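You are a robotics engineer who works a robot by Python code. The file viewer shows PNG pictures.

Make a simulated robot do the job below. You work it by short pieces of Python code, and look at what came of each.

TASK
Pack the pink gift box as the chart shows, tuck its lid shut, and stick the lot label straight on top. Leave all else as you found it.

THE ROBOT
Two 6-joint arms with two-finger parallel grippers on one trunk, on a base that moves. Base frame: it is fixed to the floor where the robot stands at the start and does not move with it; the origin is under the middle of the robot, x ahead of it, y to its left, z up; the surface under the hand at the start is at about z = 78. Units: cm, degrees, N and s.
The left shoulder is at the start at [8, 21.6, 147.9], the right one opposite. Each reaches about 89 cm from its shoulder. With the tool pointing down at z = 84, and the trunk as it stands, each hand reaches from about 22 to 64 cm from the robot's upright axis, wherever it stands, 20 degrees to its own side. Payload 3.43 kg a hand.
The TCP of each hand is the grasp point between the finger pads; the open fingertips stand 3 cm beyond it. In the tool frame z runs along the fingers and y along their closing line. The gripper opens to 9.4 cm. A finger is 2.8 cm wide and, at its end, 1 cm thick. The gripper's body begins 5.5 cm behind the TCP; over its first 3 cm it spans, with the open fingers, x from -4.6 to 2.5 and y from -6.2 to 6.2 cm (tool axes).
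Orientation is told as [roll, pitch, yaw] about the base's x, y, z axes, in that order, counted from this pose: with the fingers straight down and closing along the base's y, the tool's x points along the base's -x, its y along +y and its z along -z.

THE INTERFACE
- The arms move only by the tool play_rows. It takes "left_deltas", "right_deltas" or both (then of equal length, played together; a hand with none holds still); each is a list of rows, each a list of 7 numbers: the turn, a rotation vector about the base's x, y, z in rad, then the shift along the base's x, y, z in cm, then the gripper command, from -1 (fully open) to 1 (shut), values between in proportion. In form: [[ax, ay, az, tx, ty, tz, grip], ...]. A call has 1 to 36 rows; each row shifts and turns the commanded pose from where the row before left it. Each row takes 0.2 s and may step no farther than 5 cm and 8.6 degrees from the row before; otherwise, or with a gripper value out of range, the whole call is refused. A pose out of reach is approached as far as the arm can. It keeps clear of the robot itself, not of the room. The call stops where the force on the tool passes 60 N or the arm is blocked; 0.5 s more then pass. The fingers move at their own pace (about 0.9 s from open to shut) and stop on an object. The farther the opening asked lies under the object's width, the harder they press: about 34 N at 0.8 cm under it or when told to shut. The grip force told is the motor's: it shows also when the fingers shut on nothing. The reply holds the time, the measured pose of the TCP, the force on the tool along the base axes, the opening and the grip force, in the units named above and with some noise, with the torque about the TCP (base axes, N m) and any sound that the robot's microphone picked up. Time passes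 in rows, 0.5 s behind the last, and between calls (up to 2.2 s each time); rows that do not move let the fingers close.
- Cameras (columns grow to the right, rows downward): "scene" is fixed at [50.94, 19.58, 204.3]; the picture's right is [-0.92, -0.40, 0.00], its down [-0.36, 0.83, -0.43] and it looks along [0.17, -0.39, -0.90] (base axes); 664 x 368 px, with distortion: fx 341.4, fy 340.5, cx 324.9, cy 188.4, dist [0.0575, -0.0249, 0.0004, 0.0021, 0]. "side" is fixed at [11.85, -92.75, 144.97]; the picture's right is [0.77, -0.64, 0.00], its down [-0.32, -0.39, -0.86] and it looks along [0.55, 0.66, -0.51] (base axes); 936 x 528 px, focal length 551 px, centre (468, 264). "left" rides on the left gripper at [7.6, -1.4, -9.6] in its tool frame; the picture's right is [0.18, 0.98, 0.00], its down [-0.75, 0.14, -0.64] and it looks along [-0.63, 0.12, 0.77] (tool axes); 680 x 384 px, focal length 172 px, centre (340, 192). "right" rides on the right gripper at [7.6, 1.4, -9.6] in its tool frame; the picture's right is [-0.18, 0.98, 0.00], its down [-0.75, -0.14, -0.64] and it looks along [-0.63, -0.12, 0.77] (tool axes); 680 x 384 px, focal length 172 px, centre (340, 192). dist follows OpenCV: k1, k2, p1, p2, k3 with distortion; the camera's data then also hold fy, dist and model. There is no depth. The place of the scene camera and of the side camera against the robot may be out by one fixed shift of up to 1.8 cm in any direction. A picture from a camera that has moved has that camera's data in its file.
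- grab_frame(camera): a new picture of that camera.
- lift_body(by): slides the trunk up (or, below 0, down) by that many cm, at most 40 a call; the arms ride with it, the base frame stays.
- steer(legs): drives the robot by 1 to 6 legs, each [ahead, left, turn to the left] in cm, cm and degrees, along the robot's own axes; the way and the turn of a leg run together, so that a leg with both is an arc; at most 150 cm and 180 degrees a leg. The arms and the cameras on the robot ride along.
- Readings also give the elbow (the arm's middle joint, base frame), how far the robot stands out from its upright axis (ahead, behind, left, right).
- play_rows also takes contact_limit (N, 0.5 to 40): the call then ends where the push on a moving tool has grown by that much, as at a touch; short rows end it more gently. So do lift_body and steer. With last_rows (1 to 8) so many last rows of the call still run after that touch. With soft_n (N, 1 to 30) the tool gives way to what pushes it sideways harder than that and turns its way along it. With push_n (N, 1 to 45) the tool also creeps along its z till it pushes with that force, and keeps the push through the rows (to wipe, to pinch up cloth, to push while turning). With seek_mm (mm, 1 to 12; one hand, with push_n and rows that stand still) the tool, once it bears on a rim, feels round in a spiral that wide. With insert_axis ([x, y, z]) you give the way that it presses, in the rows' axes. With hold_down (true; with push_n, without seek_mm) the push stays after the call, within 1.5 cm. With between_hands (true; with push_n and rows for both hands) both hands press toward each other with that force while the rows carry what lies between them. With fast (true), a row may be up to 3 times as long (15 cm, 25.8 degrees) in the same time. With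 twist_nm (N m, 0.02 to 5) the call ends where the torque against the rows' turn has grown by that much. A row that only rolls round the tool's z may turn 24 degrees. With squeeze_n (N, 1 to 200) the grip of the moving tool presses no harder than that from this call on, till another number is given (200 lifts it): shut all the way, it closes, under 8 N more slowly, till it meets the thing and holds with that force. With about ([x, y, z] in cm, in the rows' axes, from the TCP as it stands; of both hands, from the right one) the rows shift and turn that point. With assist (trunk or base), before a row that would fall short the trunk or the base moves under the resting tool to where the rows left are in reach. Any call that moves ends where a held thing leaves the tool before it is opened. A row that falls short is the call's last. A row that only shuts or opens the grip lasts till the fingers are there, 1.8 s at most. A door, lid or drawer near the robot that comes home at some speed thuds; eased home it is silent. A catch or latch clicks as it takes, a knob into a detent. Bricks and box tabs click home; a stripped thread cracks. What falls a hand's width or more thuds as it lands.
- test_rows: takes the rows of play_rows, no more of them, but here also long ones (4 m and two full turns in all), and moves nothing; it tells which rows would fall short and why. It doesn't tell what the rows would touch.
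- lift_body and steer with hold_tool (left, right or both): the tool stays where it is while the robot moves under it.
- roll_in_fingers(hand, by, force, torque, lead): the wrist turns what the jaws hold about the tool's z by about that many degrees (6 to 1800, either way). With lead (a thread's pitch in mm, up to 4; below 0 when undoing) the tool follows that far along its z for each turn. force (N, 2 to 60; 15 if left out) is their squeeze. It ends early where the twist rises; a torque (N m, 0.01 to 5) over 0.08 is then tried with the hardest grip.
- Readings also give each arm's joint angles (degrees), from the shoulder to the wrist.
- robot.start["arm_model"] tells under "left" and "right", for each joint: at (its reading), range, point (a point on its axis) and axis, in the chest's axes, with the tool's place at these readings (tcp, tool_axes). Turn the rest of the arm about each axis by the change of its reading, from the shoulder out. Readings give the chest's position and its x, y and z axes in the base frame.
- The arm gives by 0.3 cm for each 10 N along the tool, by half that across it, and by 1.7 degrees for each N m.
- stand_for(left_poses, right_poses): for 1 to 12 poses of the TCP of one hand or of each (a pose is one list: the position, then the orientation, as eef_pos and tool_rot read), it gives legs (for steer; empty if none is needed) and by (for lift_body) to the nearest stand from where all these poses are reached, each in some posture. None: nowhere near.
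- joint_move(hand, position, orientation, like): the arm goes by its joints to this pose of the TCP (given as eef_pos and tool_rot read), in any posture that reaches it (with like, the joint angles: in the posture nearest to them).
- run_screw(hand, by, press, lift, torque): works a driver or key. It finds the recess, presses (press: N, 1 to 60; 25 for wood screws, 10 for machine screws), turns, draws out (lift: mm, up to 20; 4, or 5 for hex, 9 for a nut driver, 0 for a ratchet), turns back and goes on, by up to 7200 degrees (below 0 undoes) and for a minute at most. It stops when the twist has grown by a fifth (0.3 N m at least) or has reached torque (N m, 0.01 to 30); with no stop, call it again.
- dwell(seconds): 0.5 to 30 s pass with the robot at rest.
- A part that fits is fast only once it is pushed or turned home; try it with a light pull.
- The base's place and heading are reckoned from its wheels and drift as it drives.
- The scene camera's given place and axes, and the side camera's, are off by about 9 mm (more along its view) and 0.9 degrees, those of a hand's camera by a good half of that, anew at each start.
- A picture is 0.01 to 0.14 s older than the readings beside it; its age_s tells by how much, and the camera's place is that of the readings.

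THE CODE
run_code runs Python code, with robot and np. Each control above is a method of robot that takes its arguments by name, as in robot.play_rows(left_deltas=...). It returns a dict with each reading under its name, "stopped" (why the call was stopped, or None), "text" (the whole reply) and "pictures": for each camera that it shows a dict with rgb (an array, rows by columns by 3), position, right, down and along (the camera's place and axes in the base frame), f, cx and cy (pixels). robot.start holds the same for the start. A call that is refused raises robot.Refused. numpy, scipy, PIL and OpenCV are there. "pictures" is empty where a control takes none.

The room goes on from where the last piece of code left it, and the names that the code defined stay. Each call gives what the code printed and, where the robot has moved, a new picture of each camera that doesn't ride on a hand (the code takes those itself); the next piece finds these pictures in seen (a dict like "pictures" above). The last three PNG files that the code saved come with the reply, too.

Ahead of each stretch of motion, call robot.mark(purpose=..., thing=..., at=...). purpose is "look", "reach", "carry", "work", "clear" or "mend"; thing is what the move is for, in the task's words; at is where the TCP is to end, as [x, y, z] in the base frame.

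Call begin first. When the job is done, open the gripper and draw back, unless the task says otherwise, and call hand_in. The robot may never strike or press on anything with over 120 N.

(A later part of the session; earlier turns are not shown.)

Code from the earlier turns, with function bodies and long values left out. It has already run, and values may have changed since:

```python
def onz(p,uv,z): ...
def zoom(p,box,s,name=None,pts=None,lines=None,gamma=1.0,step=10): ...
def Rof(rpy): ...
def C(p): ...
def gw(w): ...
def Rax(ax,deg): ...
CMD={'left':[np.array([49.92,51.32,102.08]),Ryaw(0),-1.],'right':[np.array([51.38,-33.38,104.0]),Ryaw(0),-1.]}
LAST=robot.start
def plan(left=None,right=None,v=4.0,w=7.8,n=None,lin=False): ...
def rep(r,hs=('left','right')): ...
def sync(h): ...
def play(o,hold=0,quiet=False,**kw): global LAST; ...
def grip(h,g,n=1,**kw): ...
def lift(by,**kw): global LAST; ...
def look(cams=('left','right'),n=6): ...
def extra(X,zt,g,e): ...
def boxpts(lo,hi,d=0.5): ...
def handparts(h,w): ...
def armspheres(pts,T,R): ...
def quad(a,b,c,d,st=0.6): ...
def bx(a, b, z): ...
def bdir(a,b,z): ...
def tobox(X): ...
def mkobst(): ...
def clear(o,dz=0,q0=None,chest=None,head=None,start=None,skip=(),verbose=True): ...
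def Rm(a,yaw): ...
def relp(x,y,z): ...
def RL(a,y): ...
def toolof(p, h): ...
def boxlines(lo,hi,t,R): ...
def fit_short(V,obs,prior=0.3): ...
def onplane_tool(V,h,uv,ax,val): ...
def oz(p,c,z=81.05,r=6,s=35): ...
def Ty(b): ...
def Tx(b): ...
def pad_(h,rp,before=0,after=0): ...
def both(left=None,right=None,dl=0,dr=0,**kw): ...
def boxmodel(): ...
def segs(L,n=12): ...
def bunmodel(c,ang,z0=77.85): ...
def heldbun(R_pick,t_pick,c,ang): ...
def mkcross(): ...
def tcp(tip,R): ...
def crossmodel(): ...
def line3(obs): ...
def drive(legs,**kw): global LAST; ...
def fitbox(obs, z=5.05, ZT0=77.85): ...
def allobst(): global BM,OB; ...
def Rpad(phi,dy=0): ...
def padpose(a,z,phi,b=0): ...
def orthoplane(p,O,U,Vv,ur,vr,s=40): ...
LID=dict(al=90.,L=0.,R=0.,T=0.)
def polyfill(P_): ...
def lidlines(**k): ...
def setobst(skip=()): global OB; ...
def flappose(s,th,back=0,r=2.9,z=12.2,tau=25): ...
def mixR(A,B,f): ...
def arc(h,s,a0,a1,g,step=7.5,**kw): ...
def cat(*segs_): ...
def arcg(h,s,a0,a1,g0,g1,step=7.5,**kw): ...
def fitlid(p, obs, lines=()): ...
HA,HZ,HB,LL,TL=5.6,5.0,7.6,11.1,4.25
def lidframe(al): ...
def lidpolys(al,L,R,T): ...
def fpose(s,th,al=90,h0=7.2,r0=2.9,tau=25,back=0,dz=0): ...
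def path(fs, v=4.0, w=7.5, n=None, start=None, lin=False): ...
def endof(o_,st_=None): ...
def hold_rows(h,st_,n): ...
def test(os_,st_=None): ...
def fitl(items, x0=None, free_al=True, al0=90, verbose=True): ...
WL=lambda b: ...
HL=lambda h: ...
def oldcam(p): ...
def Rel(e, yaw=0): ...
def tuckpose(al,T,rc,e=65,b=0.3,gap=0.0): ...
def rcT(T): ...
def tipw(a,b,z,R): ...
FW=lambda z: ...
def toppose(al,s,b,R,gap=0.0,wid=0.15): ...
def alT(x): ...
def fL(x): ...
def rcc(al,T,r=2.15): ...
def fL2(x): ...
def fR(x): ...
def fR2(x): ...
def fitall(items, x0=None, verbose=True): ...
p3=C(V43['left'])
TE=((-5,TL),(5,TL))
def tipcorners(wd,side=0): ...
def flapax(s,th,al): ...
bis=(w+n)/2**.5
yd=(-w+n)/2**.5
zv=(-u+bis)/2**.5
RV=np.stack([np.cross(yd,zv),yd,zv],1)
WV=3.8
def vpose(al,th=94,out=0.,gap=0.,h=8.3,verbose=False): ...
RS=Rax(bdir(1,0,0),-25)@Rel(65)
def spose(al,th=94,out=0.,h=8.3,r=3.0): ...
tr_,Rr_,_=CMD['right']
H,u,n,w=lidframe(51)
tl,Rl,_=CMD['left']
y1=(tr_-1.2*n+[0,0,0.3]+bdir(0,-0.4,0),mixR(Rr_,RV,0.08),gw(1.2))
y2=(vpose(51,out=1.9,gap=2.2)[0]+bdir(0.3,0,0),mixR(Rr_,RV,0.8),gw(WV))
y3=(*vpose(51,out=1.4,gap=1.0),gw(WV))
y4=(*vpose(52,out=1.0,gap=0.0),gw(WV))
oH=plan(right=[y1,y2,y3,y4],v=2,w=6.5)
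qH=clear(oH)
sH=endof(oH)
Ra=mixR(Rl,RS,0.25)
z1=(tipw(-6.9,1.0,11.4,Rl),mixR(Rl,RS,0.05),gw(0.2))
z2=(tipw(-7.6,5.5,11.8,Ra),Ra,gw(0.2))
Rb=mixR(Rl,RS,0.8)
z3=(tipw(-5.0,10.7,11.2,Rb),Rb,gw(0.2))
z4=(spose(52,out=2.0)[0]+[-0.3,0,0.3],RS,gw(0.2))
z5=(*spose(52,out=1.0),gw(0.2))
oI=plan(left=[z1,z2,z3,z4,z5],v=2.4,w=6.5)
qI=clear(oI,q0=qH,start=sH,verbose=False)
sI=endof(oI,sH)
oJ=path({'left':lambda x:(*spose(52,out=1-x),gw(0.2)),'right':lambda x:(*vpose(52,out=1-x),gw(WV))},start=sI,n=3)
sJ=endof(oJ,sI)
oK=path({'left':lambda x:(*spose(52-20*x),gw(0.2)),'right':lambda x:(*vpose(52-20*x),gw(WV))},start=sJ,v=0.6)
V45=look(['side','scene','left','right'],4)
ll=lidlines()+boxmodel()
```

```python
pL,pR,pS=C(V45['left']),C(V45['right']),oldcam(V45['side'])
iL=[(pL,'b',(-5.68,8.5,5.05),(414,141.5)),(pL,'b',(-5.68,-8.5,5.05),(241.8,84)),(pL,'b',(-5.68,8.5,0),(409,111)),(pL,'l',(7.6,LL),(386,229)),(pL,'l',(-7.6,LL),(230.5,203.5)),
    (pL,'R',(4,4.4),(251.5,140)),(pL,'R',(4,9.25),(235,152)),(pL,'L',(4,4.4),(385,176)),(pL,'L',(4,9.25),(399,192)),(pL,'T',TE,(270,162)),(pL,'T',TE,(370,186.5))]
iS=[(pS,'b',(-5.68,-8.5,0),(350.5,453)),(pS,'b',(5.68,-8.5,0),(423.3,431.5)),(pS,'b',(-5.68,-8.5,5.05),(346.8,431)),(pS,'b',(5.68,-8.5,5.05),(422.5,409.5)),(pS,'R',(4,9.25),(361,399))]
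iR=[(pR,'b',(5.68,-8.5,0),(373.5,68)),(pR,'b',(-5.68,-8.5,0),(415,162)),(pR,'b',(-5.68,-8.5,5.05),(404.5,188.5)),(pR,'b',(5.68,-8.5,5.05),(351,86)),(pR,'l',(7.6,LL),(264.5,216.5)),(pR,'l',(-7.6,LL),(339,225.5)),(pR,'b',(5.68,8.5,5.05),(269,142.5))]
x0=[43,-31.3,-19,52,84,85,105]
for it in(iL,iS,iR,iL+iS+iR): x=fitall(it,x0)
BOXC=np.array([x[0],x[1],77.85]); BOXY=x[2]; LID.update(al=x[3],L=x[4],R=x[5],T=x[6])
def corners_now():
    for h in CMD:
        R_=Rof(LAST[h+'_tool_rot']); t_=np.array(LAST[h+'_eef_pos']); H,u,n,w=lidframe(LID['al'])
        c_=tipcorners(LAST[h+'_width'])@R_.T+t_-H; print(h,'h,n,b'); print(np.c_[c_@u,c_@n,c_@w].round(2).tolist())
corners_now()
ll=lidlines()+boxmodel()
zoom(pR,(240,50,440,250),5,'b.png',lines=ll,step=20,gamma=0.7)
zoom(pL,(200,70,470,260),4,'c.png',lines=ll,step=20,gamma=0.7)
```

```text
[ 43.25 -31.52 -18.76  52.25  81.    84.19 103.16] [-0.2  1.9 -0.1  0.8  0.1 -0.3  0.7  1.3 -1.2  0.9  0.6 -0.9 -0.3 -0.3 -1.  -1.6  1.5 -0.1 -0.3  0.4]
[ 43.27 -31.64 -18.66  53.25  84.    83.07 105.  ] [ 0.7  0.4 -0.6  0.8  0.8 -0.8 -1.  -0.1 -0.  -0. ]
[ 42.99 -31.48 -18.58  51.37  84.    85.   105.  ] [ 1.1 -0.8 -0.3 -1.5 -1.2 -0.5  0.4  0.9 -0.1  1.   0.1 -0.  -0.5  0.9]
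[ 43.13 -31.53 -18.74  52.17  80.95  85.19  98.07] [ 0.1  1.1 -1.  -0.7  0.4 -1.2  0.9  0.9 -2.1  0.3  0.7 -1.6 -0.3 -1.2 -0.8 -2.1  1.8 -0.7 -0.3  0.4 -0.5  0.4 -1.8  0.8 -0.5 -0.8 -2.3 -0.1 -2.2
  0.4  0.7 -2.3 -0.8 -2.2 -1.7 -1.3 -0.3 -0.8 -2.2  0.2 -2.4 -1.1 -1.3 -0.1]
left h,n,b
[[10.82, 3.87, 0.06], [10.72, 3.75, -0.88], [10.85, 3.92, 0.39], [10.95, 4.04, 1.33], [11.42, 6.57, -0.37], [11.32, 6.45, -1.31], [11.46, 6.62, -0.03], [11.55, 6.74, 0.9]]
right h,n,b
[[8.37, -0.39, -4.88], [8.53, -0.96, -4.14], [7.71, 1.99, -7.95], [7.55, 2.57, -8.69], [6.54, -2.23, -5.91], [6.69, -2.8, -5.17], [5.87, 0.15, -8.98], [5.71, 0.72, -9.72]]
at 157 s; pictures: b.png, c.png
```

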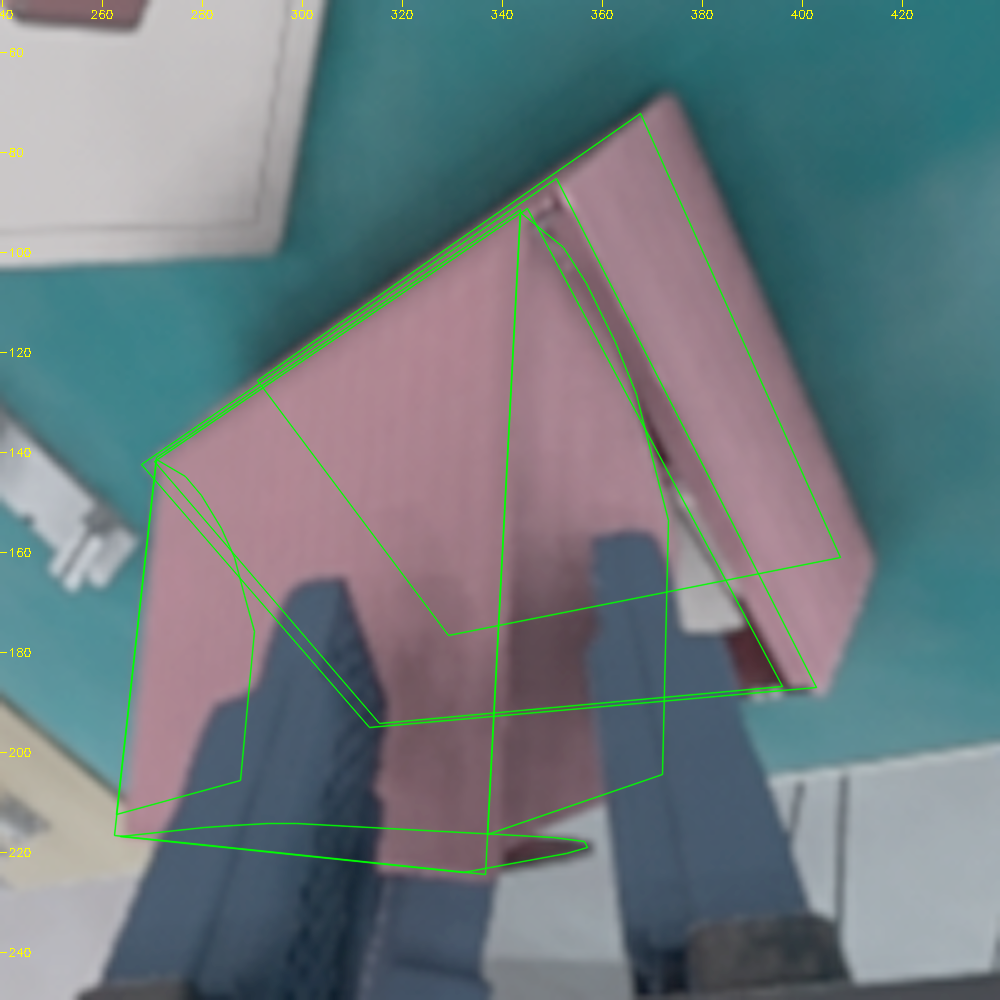

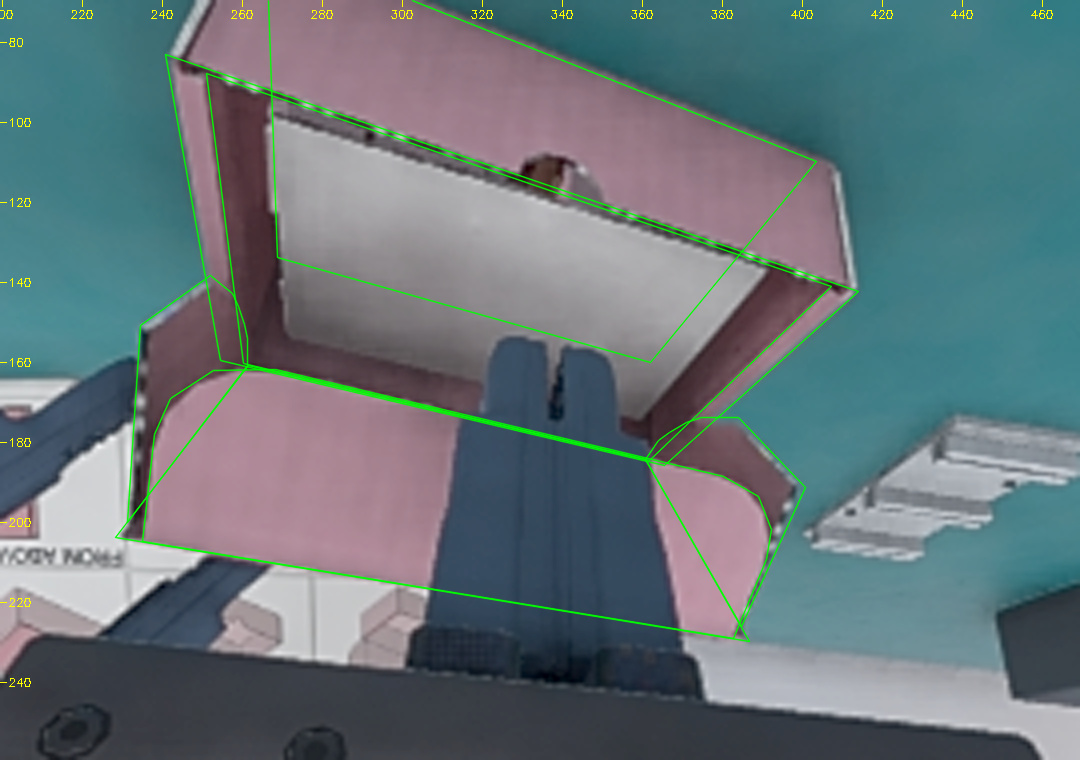

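```python
BOXC=np.array([43.15,-31.55,77.85]); BOXY=-18.7; LID.update(al=52.,L=82.,R=85.,T=103.)
sync('right')
H,u,n,w=lidframe(43); bis=(w+n)/2**.5; yd=(-w+n)/2**.5; zv=(-u+bis)/2**.5
RV=np.stack([np.cross(yd,zv),yd,zv],1); RS=Rax(bdir(1,0,0),-25)@Rel(65)
tl,Rl,_=CMD['left']; print(tobox(tl+3*Rl[:,2]))
Ra=mixR(Rl,RS,0.25); z1=(tipw(-7.0,0.5,11.4,Rl),mixR(Rl,RS,0.05),gw(0.2))
z2=(tipw(-7.7,5.3,11.8,Ra),Ra,gw(0.2))
Rb=mixR(Rl,RS,0.8); z3=(tipw(-5.0,10.8,11.2,Rb),Rb,gw(0.2))
z4=(spose(52.5,out=2.1)[0]+[-0.3,0,0.3],RS,gw(0.2))
z5=(*spose(52.5,out=0.9),gw(0.2))
l_=plan(left=[z1,z2,z3,z4,z5],v=2.4,w=6.5)['left']; N=len(l_[0])
r_=plan(right=[(*vpose(52.5,out=0.8),gw(WV))],n=4)['right']
r_=(np.vstack([r_[0]]+[[0]*6+[gw(WV)]]*(N-4)),r_[1]+[r_[1][-1]]*(N-4))
oI={'left':l_,'right':r_}; sI=endof(oI)
for T in (75.,45.):
    LID.update(T=T); setobst(); qI=clear({h:(oI[h][0][3:-2],oI[h][1][3:-2]) for h in oI})
oJ=path({'left':lambda x:(*spose(52.5,out=0.9*(1-x)),gw(0.2)),'right':lambda x:(*vpose(52.5,out=0.8*(1-x)),gw(WV))},start=sI,n=3); sJ=endof(oJ,sI)
oK=path({'left':lambda x:(*spose(52.5-20.5*x),gw(0.2)),'right':lambda x:(*vpose(52.5-20.5*x),gw(WV))},start=sJ,v=0.6)
test([oI,oJ,oK])
```

```text
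[-5.44  0.11 10.53]
9 rows {'left/-dq': (-8.7, 0), 'left/fing/walls': (4.9, 8), 'left/fing/lidpanel': (2.7, 8), 'left/fing/lidL': (1.4, 8), 'left/fing/lidT': (1.2, 2), 'right/-dq': (-6.8, 0), 'right/fing/walls': (4.5, 8), 'right/fing/lidpanel': (0.6, 8), 'right/fing/lidR': (1.0, 0), 'right/fing/lidT': (1.1, 8)} {'left': [-18.0, 2.0, 97.0, 24.0, -73.0, 4.0], 'right': [14.0, -7.0, 109.0, 29.0, -88.0, -141.0]}
9 rows {'left/-dq': (-8.7, 0), 'left/fing/walls': (4.9, 8), 'left/fing/lidpanel': (2.7, 8), 'left/fing/lidL': (1.4, 8), 'left/fing/lidT': (1.5, 2), 'right/-dq': (-6.8, 0), 'right/fing/walls': (4.5, 8), 'right/fing/lidpanel': (0.6, 8), 'right/fing/lidR': (1.0, 0), 'right/fing/lidT': (1.1, 8)} {'left': [-18.0, 2.0, 97.0, 24.0, -73.0, 4.0], 'right': [14.0, -7.0, 109.0, 29.0, -88.0, -141.0]}
merge 1 every row is in reach
at 157 s; pictures: scene, side
```

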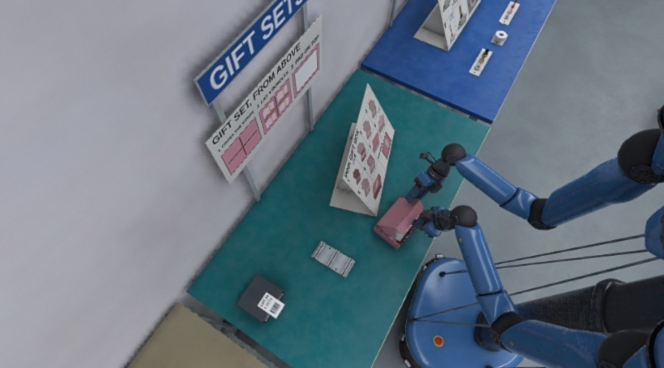

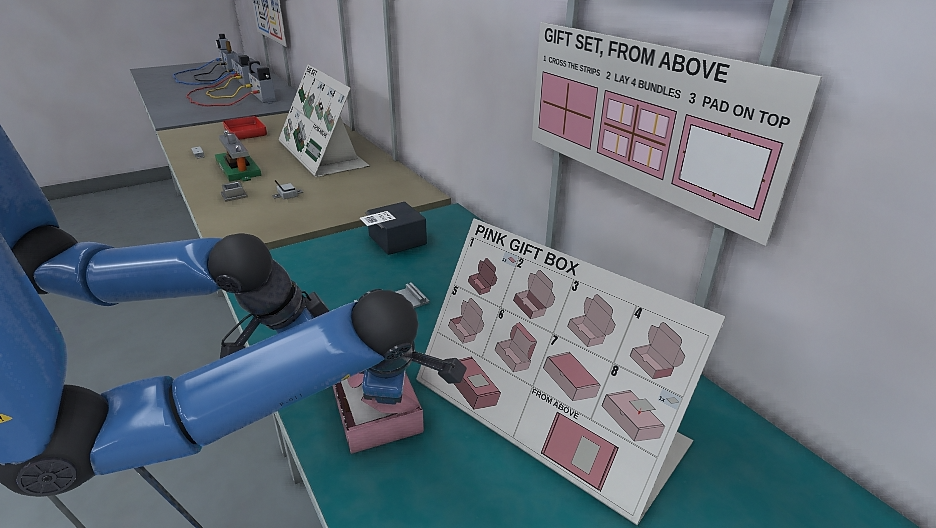

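```python
robot.mark(purpose="mend",thing="left side flap of the lid",at=[float(x) for x in z5[0]])
r=play(oI)
LID.update(al=52.5,T=50.)
V46=look(['side','scene','left','right'],4)
ll=lidlines()+boxmodel()
zoom(C(V46['right']),(240,50,440,260),5,'b.png',lines=ll,step=20,gamma=0.7)
zoom(C(V46['left']),(140,30,400,270),4,'c.png',lines=ll,step=20,gamma=0.7)
zoom(oldcam(V46['side']),(300,330,440,460),7,'a.png',lines=ll)
```

```text
t 160.1 stopped None chest [-3.94, -18.99, 141.98] base [-4.03, -18.72, -0.8]
left [44.9, -20.85, 90.15] [-27.1, -22.4, -7.5] dpos [ 0.07 -0.14  0.05] drot [0.13 0.1  0.1 ] F [-0.4, 0.2, -0.2] T [-0.03, -0.02, 0.0] w 0.15 0.1 q [-19.9, 2.6, 0.0, 96.0, 22.6, -72.1, 5.8]
right [40.11, -40.17, 91.04] [-31.4, -6.4, 131.1] dpos [-0.17  0.02 -0.17] drot [-0.21 -0.21  0.02] F [0.0, -0.6, 0.7] T [0.05, -0.05, 0.02] w 3.77 0.2 q [14.5, -7.6, 0.0, 109.5, 29.1, -88.3, -141.9]
["left joints allow a turn about the tool's z of: [170.0, -160.0]", "right joints allow a turn about the tool's z of: [310.0, -30.0]"]
at 160 s; pictures: scene, side, b.png, c.png, a.png
```

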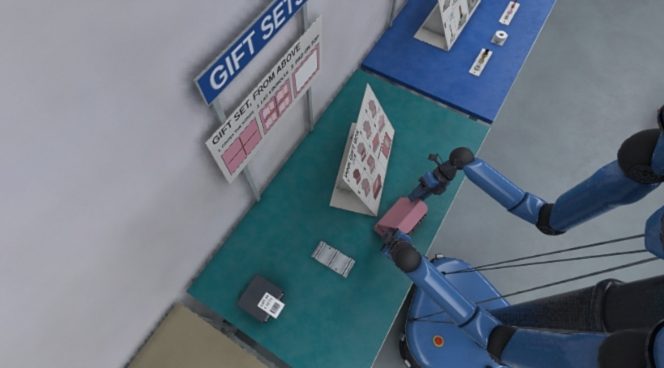

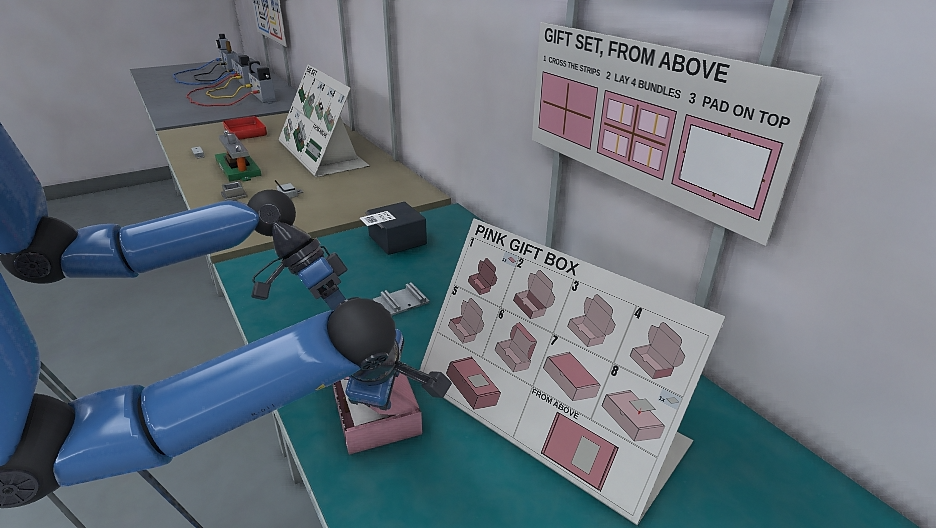

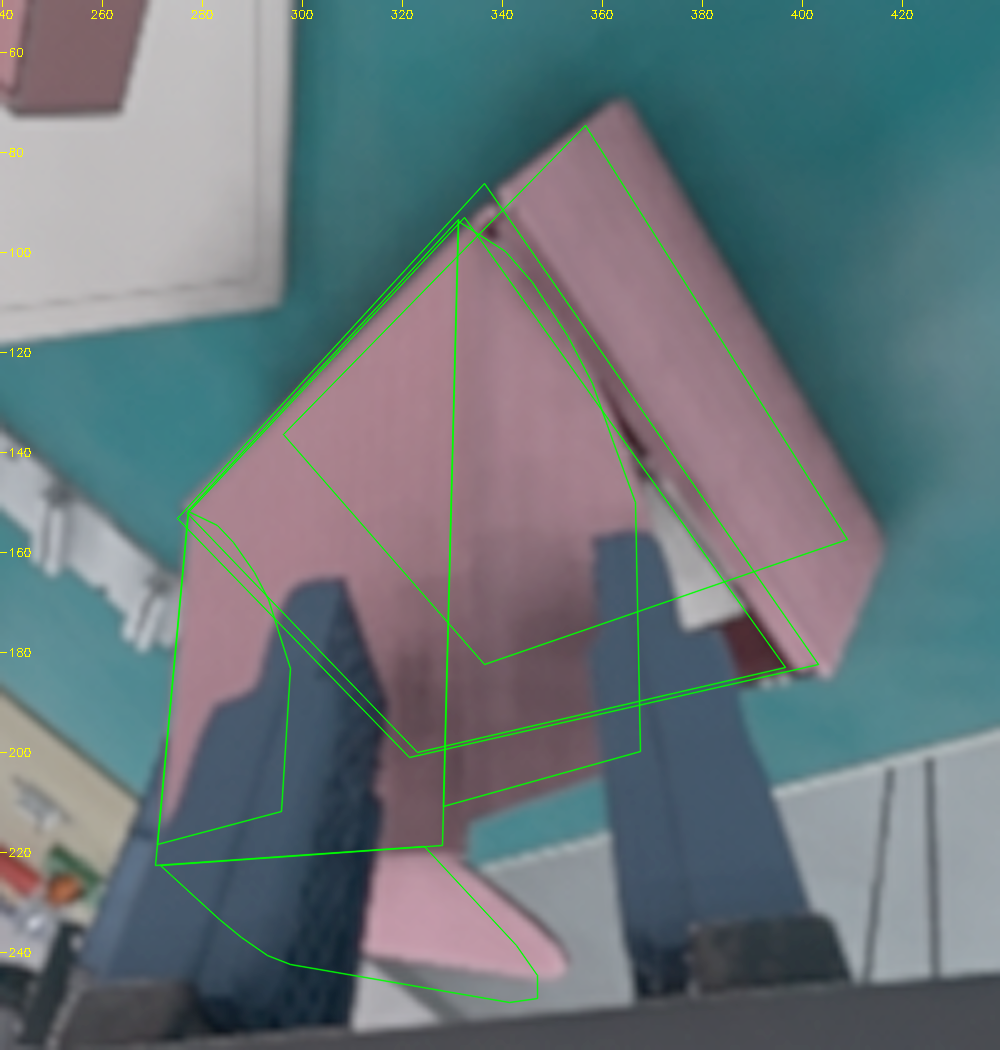

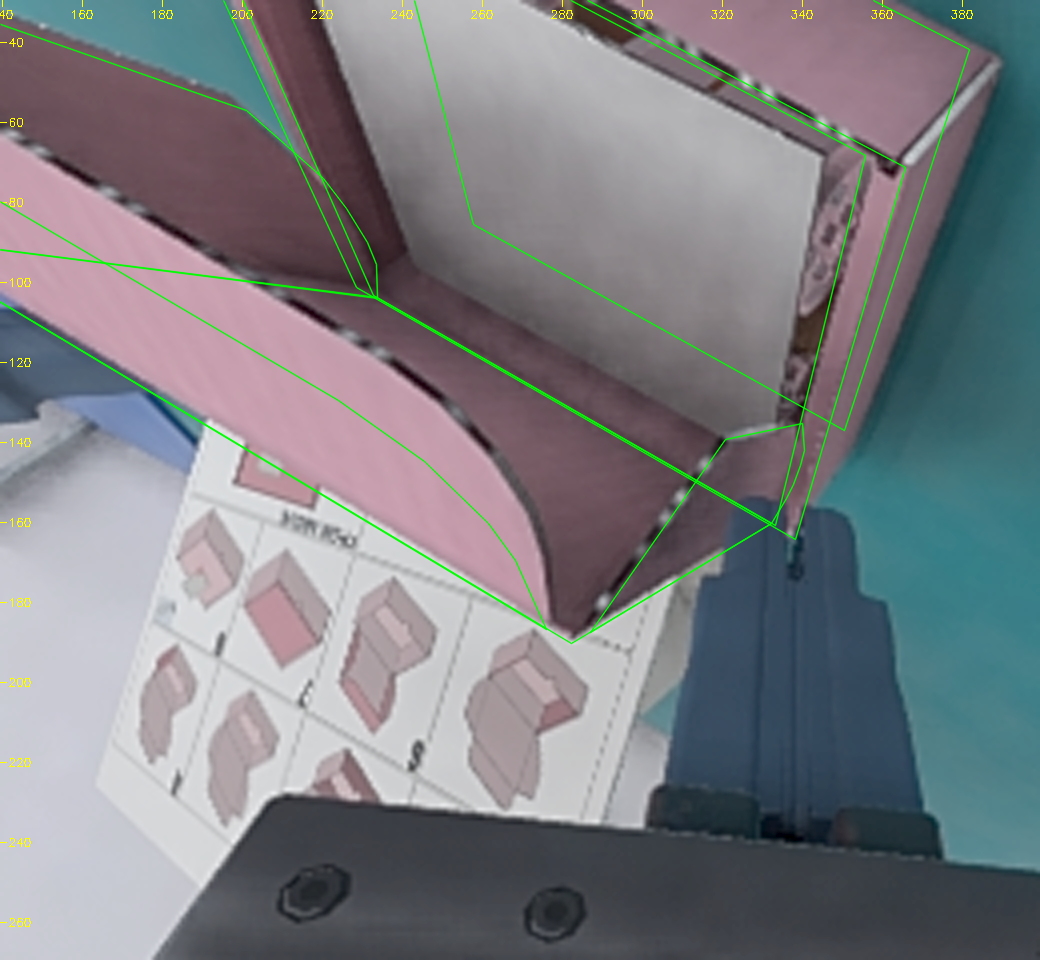

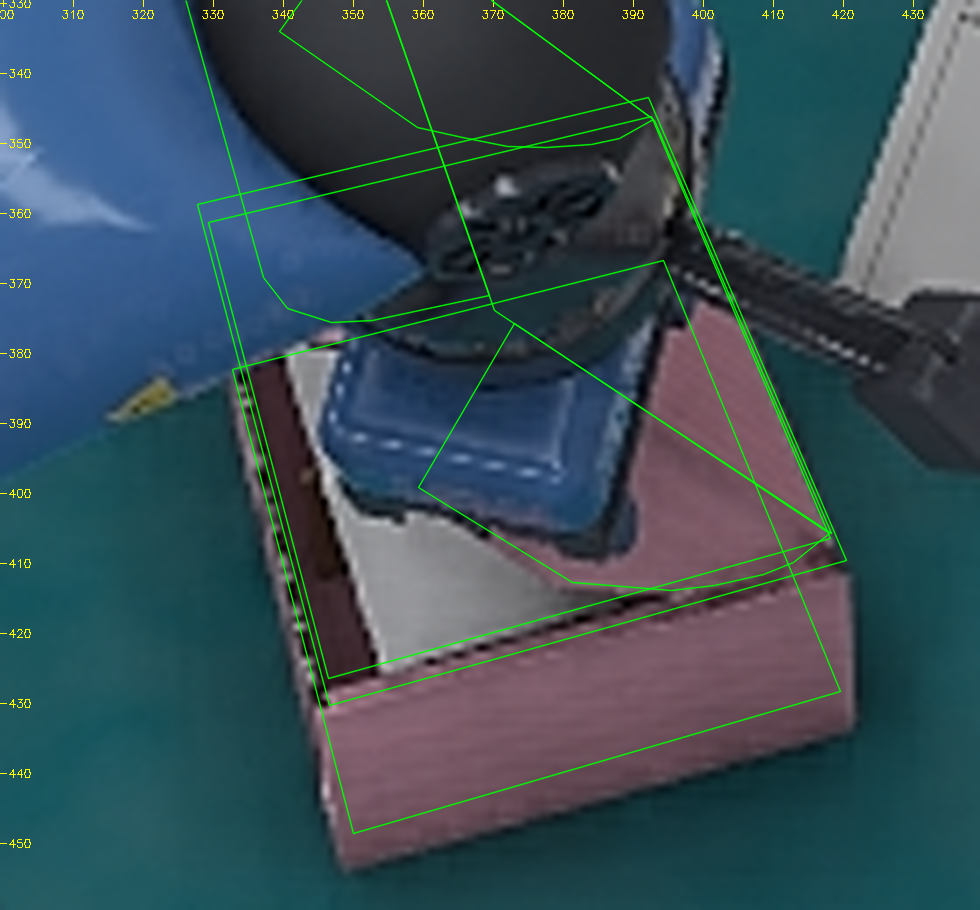

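```python
pL,pR,pS=C(V46['left']),C(V46['right']),oldcam(V46['side'])
iS=[(pS,'b',(-5.68,-8.5,0),(349,454)),(pS,'b',(5.68,-8.5,0),(421.8,433.5)),(pS,'b',(-5.68,-8.5,5.05),(345,431)),(pS,'b',(5.68,-8.5,5.05),(421,411.5))]
iR=[(pR,'b',(5.68,-8.5,0),(364.5,68.5)),(pR,'b',(-5.68,-8.5,0),(416.8,159)),(pR,'b',(-5.68,-8.5,5.05),(405.5,185.5)),(pR,'b',(5.68,-8.5,5.05),(339,87.5)),(pR,'b',(5.68,8.5,5.05),(275,150.5)),(pR,'l',(-7.6,LL),(333,220))]
iL=[(pL,'b',(-5.68,8.5,5.05),(365.5,71.5)),(pL,'b',(-5.68,8.5,0),(389.5,44.5)),(pL,'l',(7.6,LL),(283,189)),(pL,'L',(4,9.25),(321,139)),(pL,'L',(4,4.4),(339,135)),(pL,'R',(4,4.4),(198,52)),(pL,'T',TE,(160,72)),(pL,'T',TE,(230,113)),(pL,'b',((-5.68,-8,5.05),(-5.68,8,5.05)),(295,31)),(pL,'b',((5.6,-8.5,5.05),(-3,-8.5,5.05)),(194,31))]
for it in(iL,iS,iR,iL+iS+iR): x=fitall(it,[43,-31.6,-20,52,82,85,60])
BOXC=np.array([x[0],x[1],77.85]); BOXY=x[2]; LID.update(al=x[3],L=x[4],R=x[5],T=x[6]); corners_now()
```

```text
[ 42.93 -31.64 -20.2   52.08  81.21  85.1   60.95] [-0.1  0.6  1.7 -0.6 -1.9 -0.2  0.  -0.2  0.4 -0.2  0.1 -0.1  0.3 -0.3 -1.3 -1. ]
[ 43.15 -31.77 -20.11  52.    82.    85.    60.  ] [ 0.4  0.  -0.3  0.7  0.7 -0.2 -0.8 -0.3]
[ 43.05 -31.63 -20.18  51.41  82.    85.    60.  ] [ 0.7  0.  -0.5 -1.9 -1.4 -1.   1.2  0.  -0.3  1.5 -0.   0.9]
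[ 43.   -31.65 -19.84  51.86  81.26  82.94  60.5 ] [-0.4  0.7  1.3 -0.5 -1.6 -0.5  0.2 -0.6  0.6 -0.2 -0.2  0.6  0.2 -0.2 -2.1 -1.1 -0.6  0.1 -1.3  0.5 -0.3 -0.1 -1.8 -0.4  0.6 -0.1 -0.  -2.1 -0.9
 -1.2  1.1 -0.1  0.1  1.9 -0.7  0.8]
left h,n,b
[[7.32, 0.52, 9.8], [7.62, 0.25, 8.94], [7.21, 0.61, 10.12], [6.91, 0.88, 10.98], [8.04, 3.16, 9.25], [8.35, 2.9, 8.39], [7.93, 3.26, 9.57], [7.63, 3.52, 10.43]]
right h,n,b
[[8.59, -0.12, -5.39], [8.7, -0.77, -4.71], [8.12, 2.6, -8.24], [8.0, 3.26, -8.92], [6.84, -1.84, -6.74], [6.96, -2.49, -6.06], [6.37, 0.88, -9.59], [6.25, 1.54, -10.27]]
at 160 s; pictures: none, as the robot has not moved
```

```python
BOXC=np.array([43.03,-31.67,77.85]); BOXY=-20.1
DR=np.array([0.12,0,0.1]); DL=np.array([-0.05,0.1,-0.03])
def off(p_,d_): return p_[0]+d_,p_[1]
oJ=plan(left=[(*off(spose(52.3),DL),gw(0.2))],right=[(*off(vpose(52.3),DR),gw(WV))],n=3)
robot.mark(purpose="work",thing="side flaps of the lid",at=[float(x) for x in vpose(52.3)[0]])
r=play(oJ)
LID.update(al=52.3,L=94.,R=94.,T=60.5)
V47=look(['side','scene','left','right'],4)
ll=lidlines()+boxmodel()
zoom(C(V47['right']),(260,50,440,260),5,'b.png',lines=ll,step=20,gamma=0.7)
zoom(C(V47['left']),(170,20,410,220),5,'c.png',lines=ll,step=20,gamma=0.7)
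zoom(oldcam(V47['side']),(320,360,440,460),7,'a.png',lines=ll)
```

```text
t 161.0 stopped None chest [-3.97, -18.99, 141.98] base [-4.04, -18.72, -0.8]
left [44.67, -21.52, 90.11] [-27.0, -22.5, -7.5] dpos [0.08 0.09 0.03] drot [ 0.21 -0.01  0.14] F [0.1, 1.4, 0.3] T [0.05, 0.0, -0.06] w 0.14 0.1 q [-21.1, 2.7, 0.0, 95.6, 22.0, -71.4, 6.9]
right [40.19, -39.67, 91.15] [-31.3, -6.3, 131.1] dpos [-0.21 -0.21 -0.17] drot [-0.35 -0.2   0.04] F [1.0, -2.1, 0.0] T [0.01, -0.03, -0.04] w 3.77 1.0 q [13.2, -7.6, 0.0, 109.5, 28.7, -87.7, -140.8]
["left joints allow a turn about the tool's z of: [180.0, -160.0]", "right joints allow a turn about the tool's z of: [310.0, -30.0]"]
at 161 s; pictures: scene, side, b.png, c.png, a.png
```

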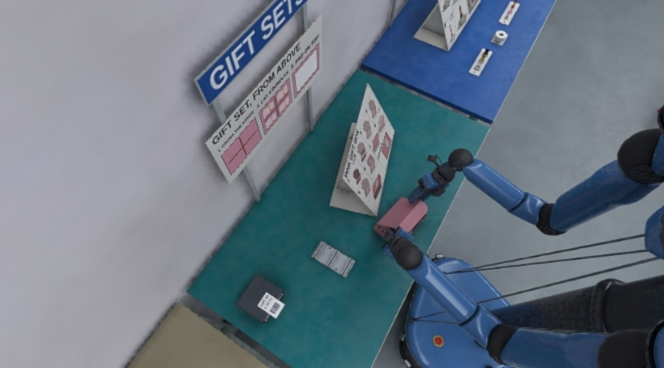

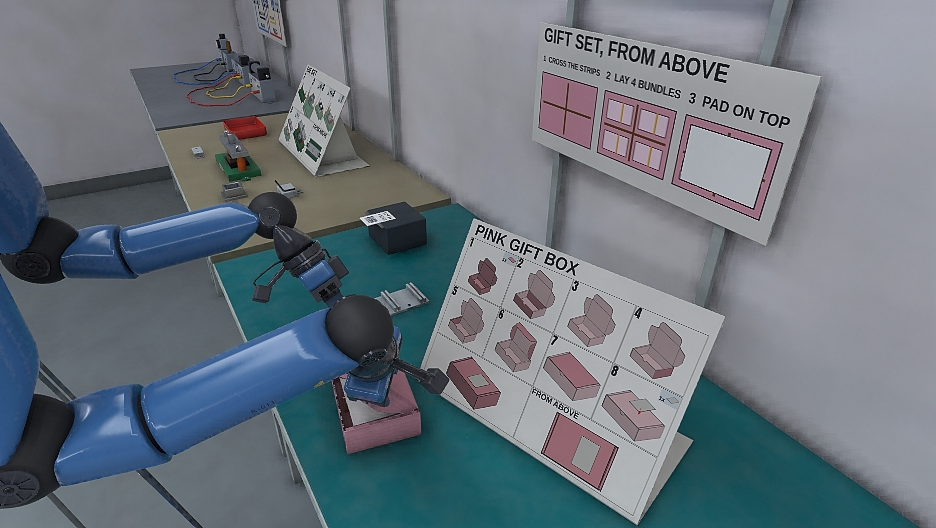

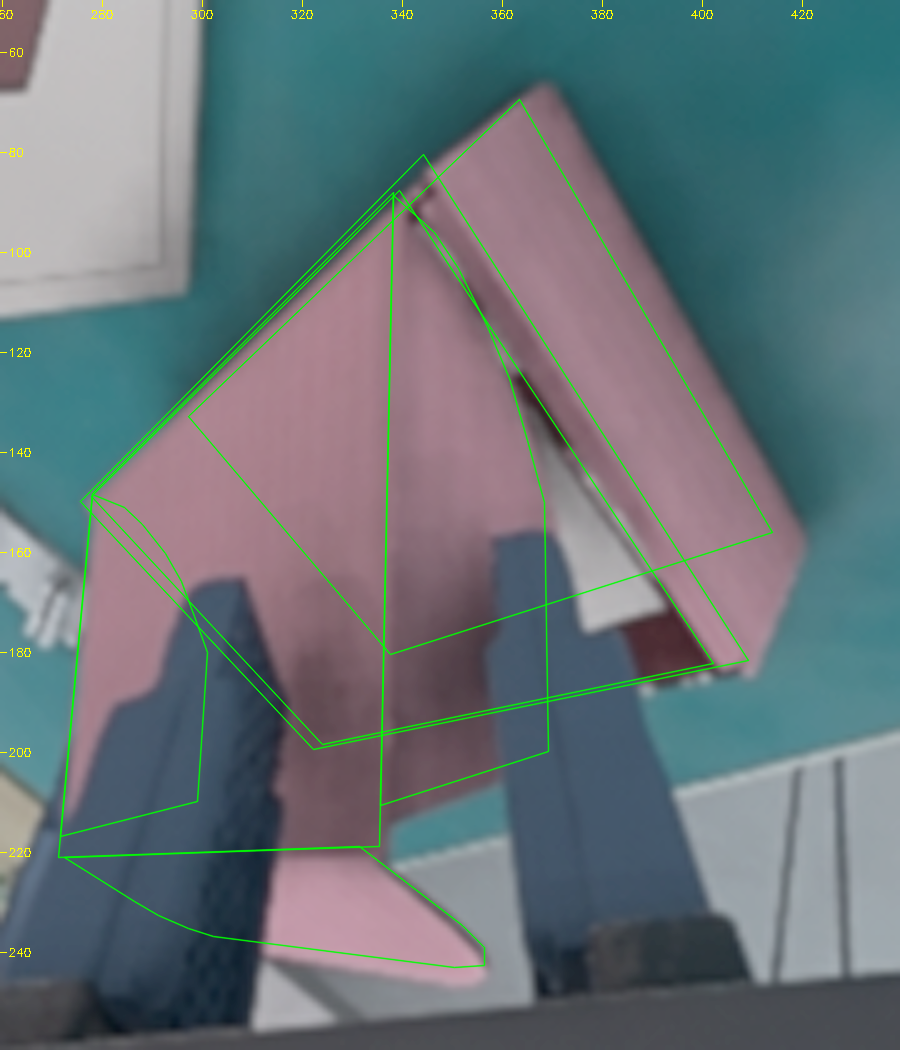

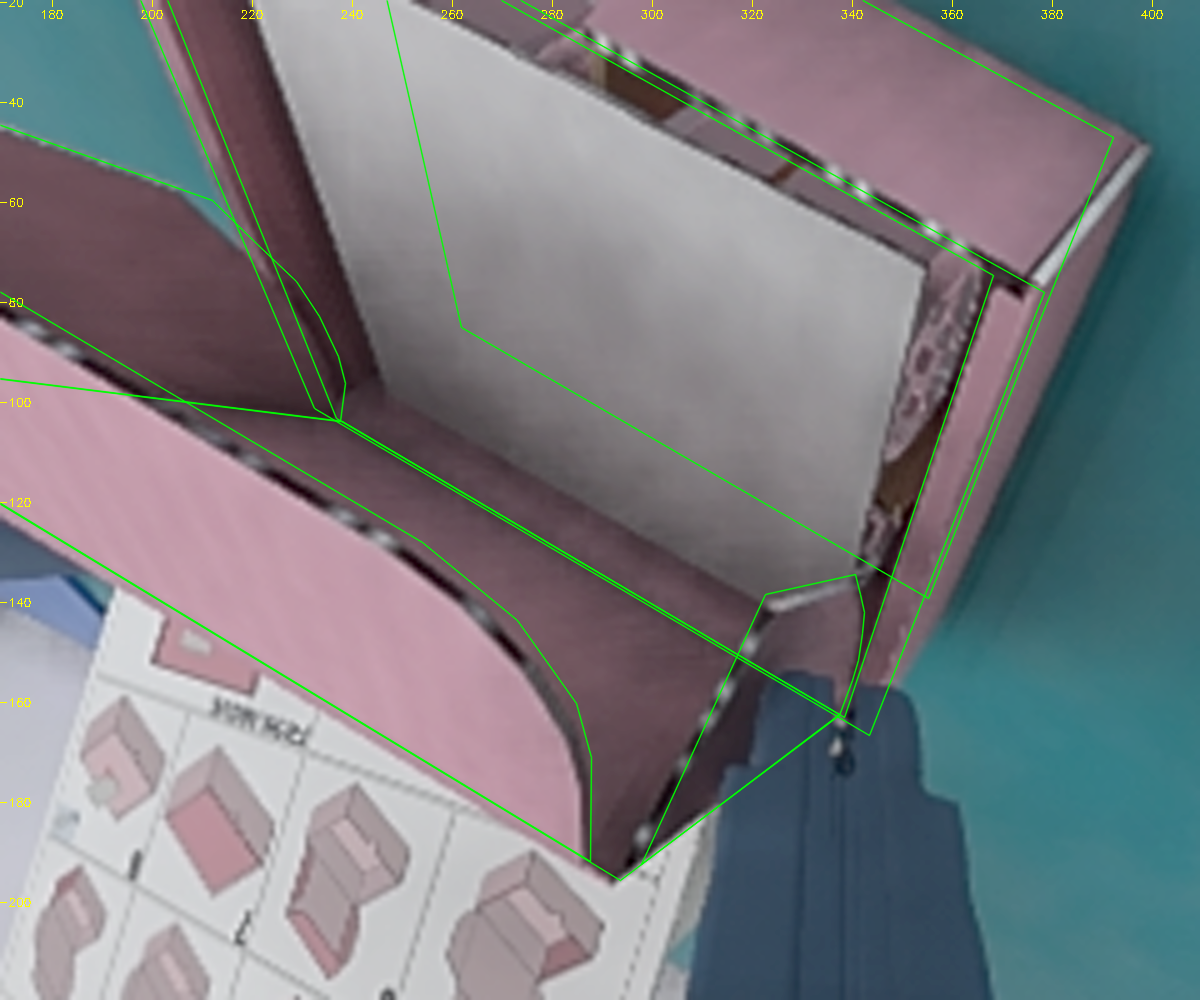

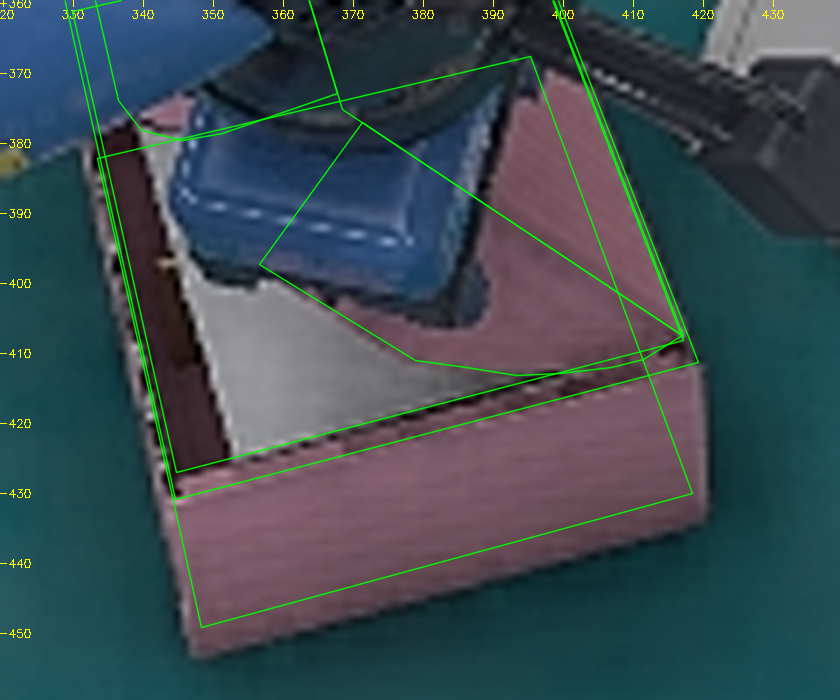

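```python
DR=np.array([0.15,0.12,0.12]); DL=np.array([-0.05,-0.03,-0.03])
def kf(x): return 52.3-20.3*x, 94+1.5*min(1,x*5)
d0L=CMD['left'][0]-off(spose(52.3),DL)[0]; d0R=CMD['right'][0]-off(vpose(52.3),DR)[0]
oK=path({'left':lambda x:(*off(spose(*kf(x)),DL+d0L*max(0,1-8*x)),gw(0.2)),'right':lambda x:(*off(vpose(*kf(x)),DR+d0R*max(0,1-8*x)),gw(WV))},v=0.45)
robot.mark(purpose="work",thing="lid, side flaps into the box",at=[float(x) for x in vpose(32)[0]])
r=play(oK,hold=2,contact_limit=8)
LID.update(al=32.,L=95.,R=95.)
V48=look(['side','scene','left','right'],4)
ll=lidlines()+boxmodel()
zoom(C(V48['right']),(250,50,440,260),5,'b.png',lines=ll,step=20,gamma=0.7)
zoom(C(V48['left']),(150,20,410,230),4,'c.png',lines=ll,step=20,gamma=0.7)
zoom(oldcam(V48['side']),(310,340,440,460),7,'a.png',lines=ll)
```

```text
t 163.4 stopped None chest [-3.96, -18.97, 141.97] base [-4.03, -18.72, -0.8]
left [43.61, -21.61, 87.21] [-27.0, -22.5, -7.5] dpos [ 0.15 -0.2   0.01] drot [ 0.21 -0.01  0.14] F [0.7, 0.6, 0.2] T [0.0, -0.01, 0.02] w 0.14 0.0 q [-21.6, 1.1, 0.0, 92.5, 22.5, -66.8, 5.3]
right [39.08, -38.84, 88.36] [-31.3, -6.4, 131.1] dpos [-0.18 -0.   -0.18] drot [-0.27 -0.13  0.04] F [0.2, -0.9, 0.7] T [0.0, 0.02, 0.01] w 3.77 0.9 q [12.4, -9.8, 0.0, 106.9, 28.8, -83.0, -142.5]
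["left joints allow a turn about the tool's z of: [170.0, -160.0]", "right joints allow a turn about the tool's z of: [310.0, -30.0]"]
at 163 s; pictures: scene, side, b.png, c.png, a.png
```

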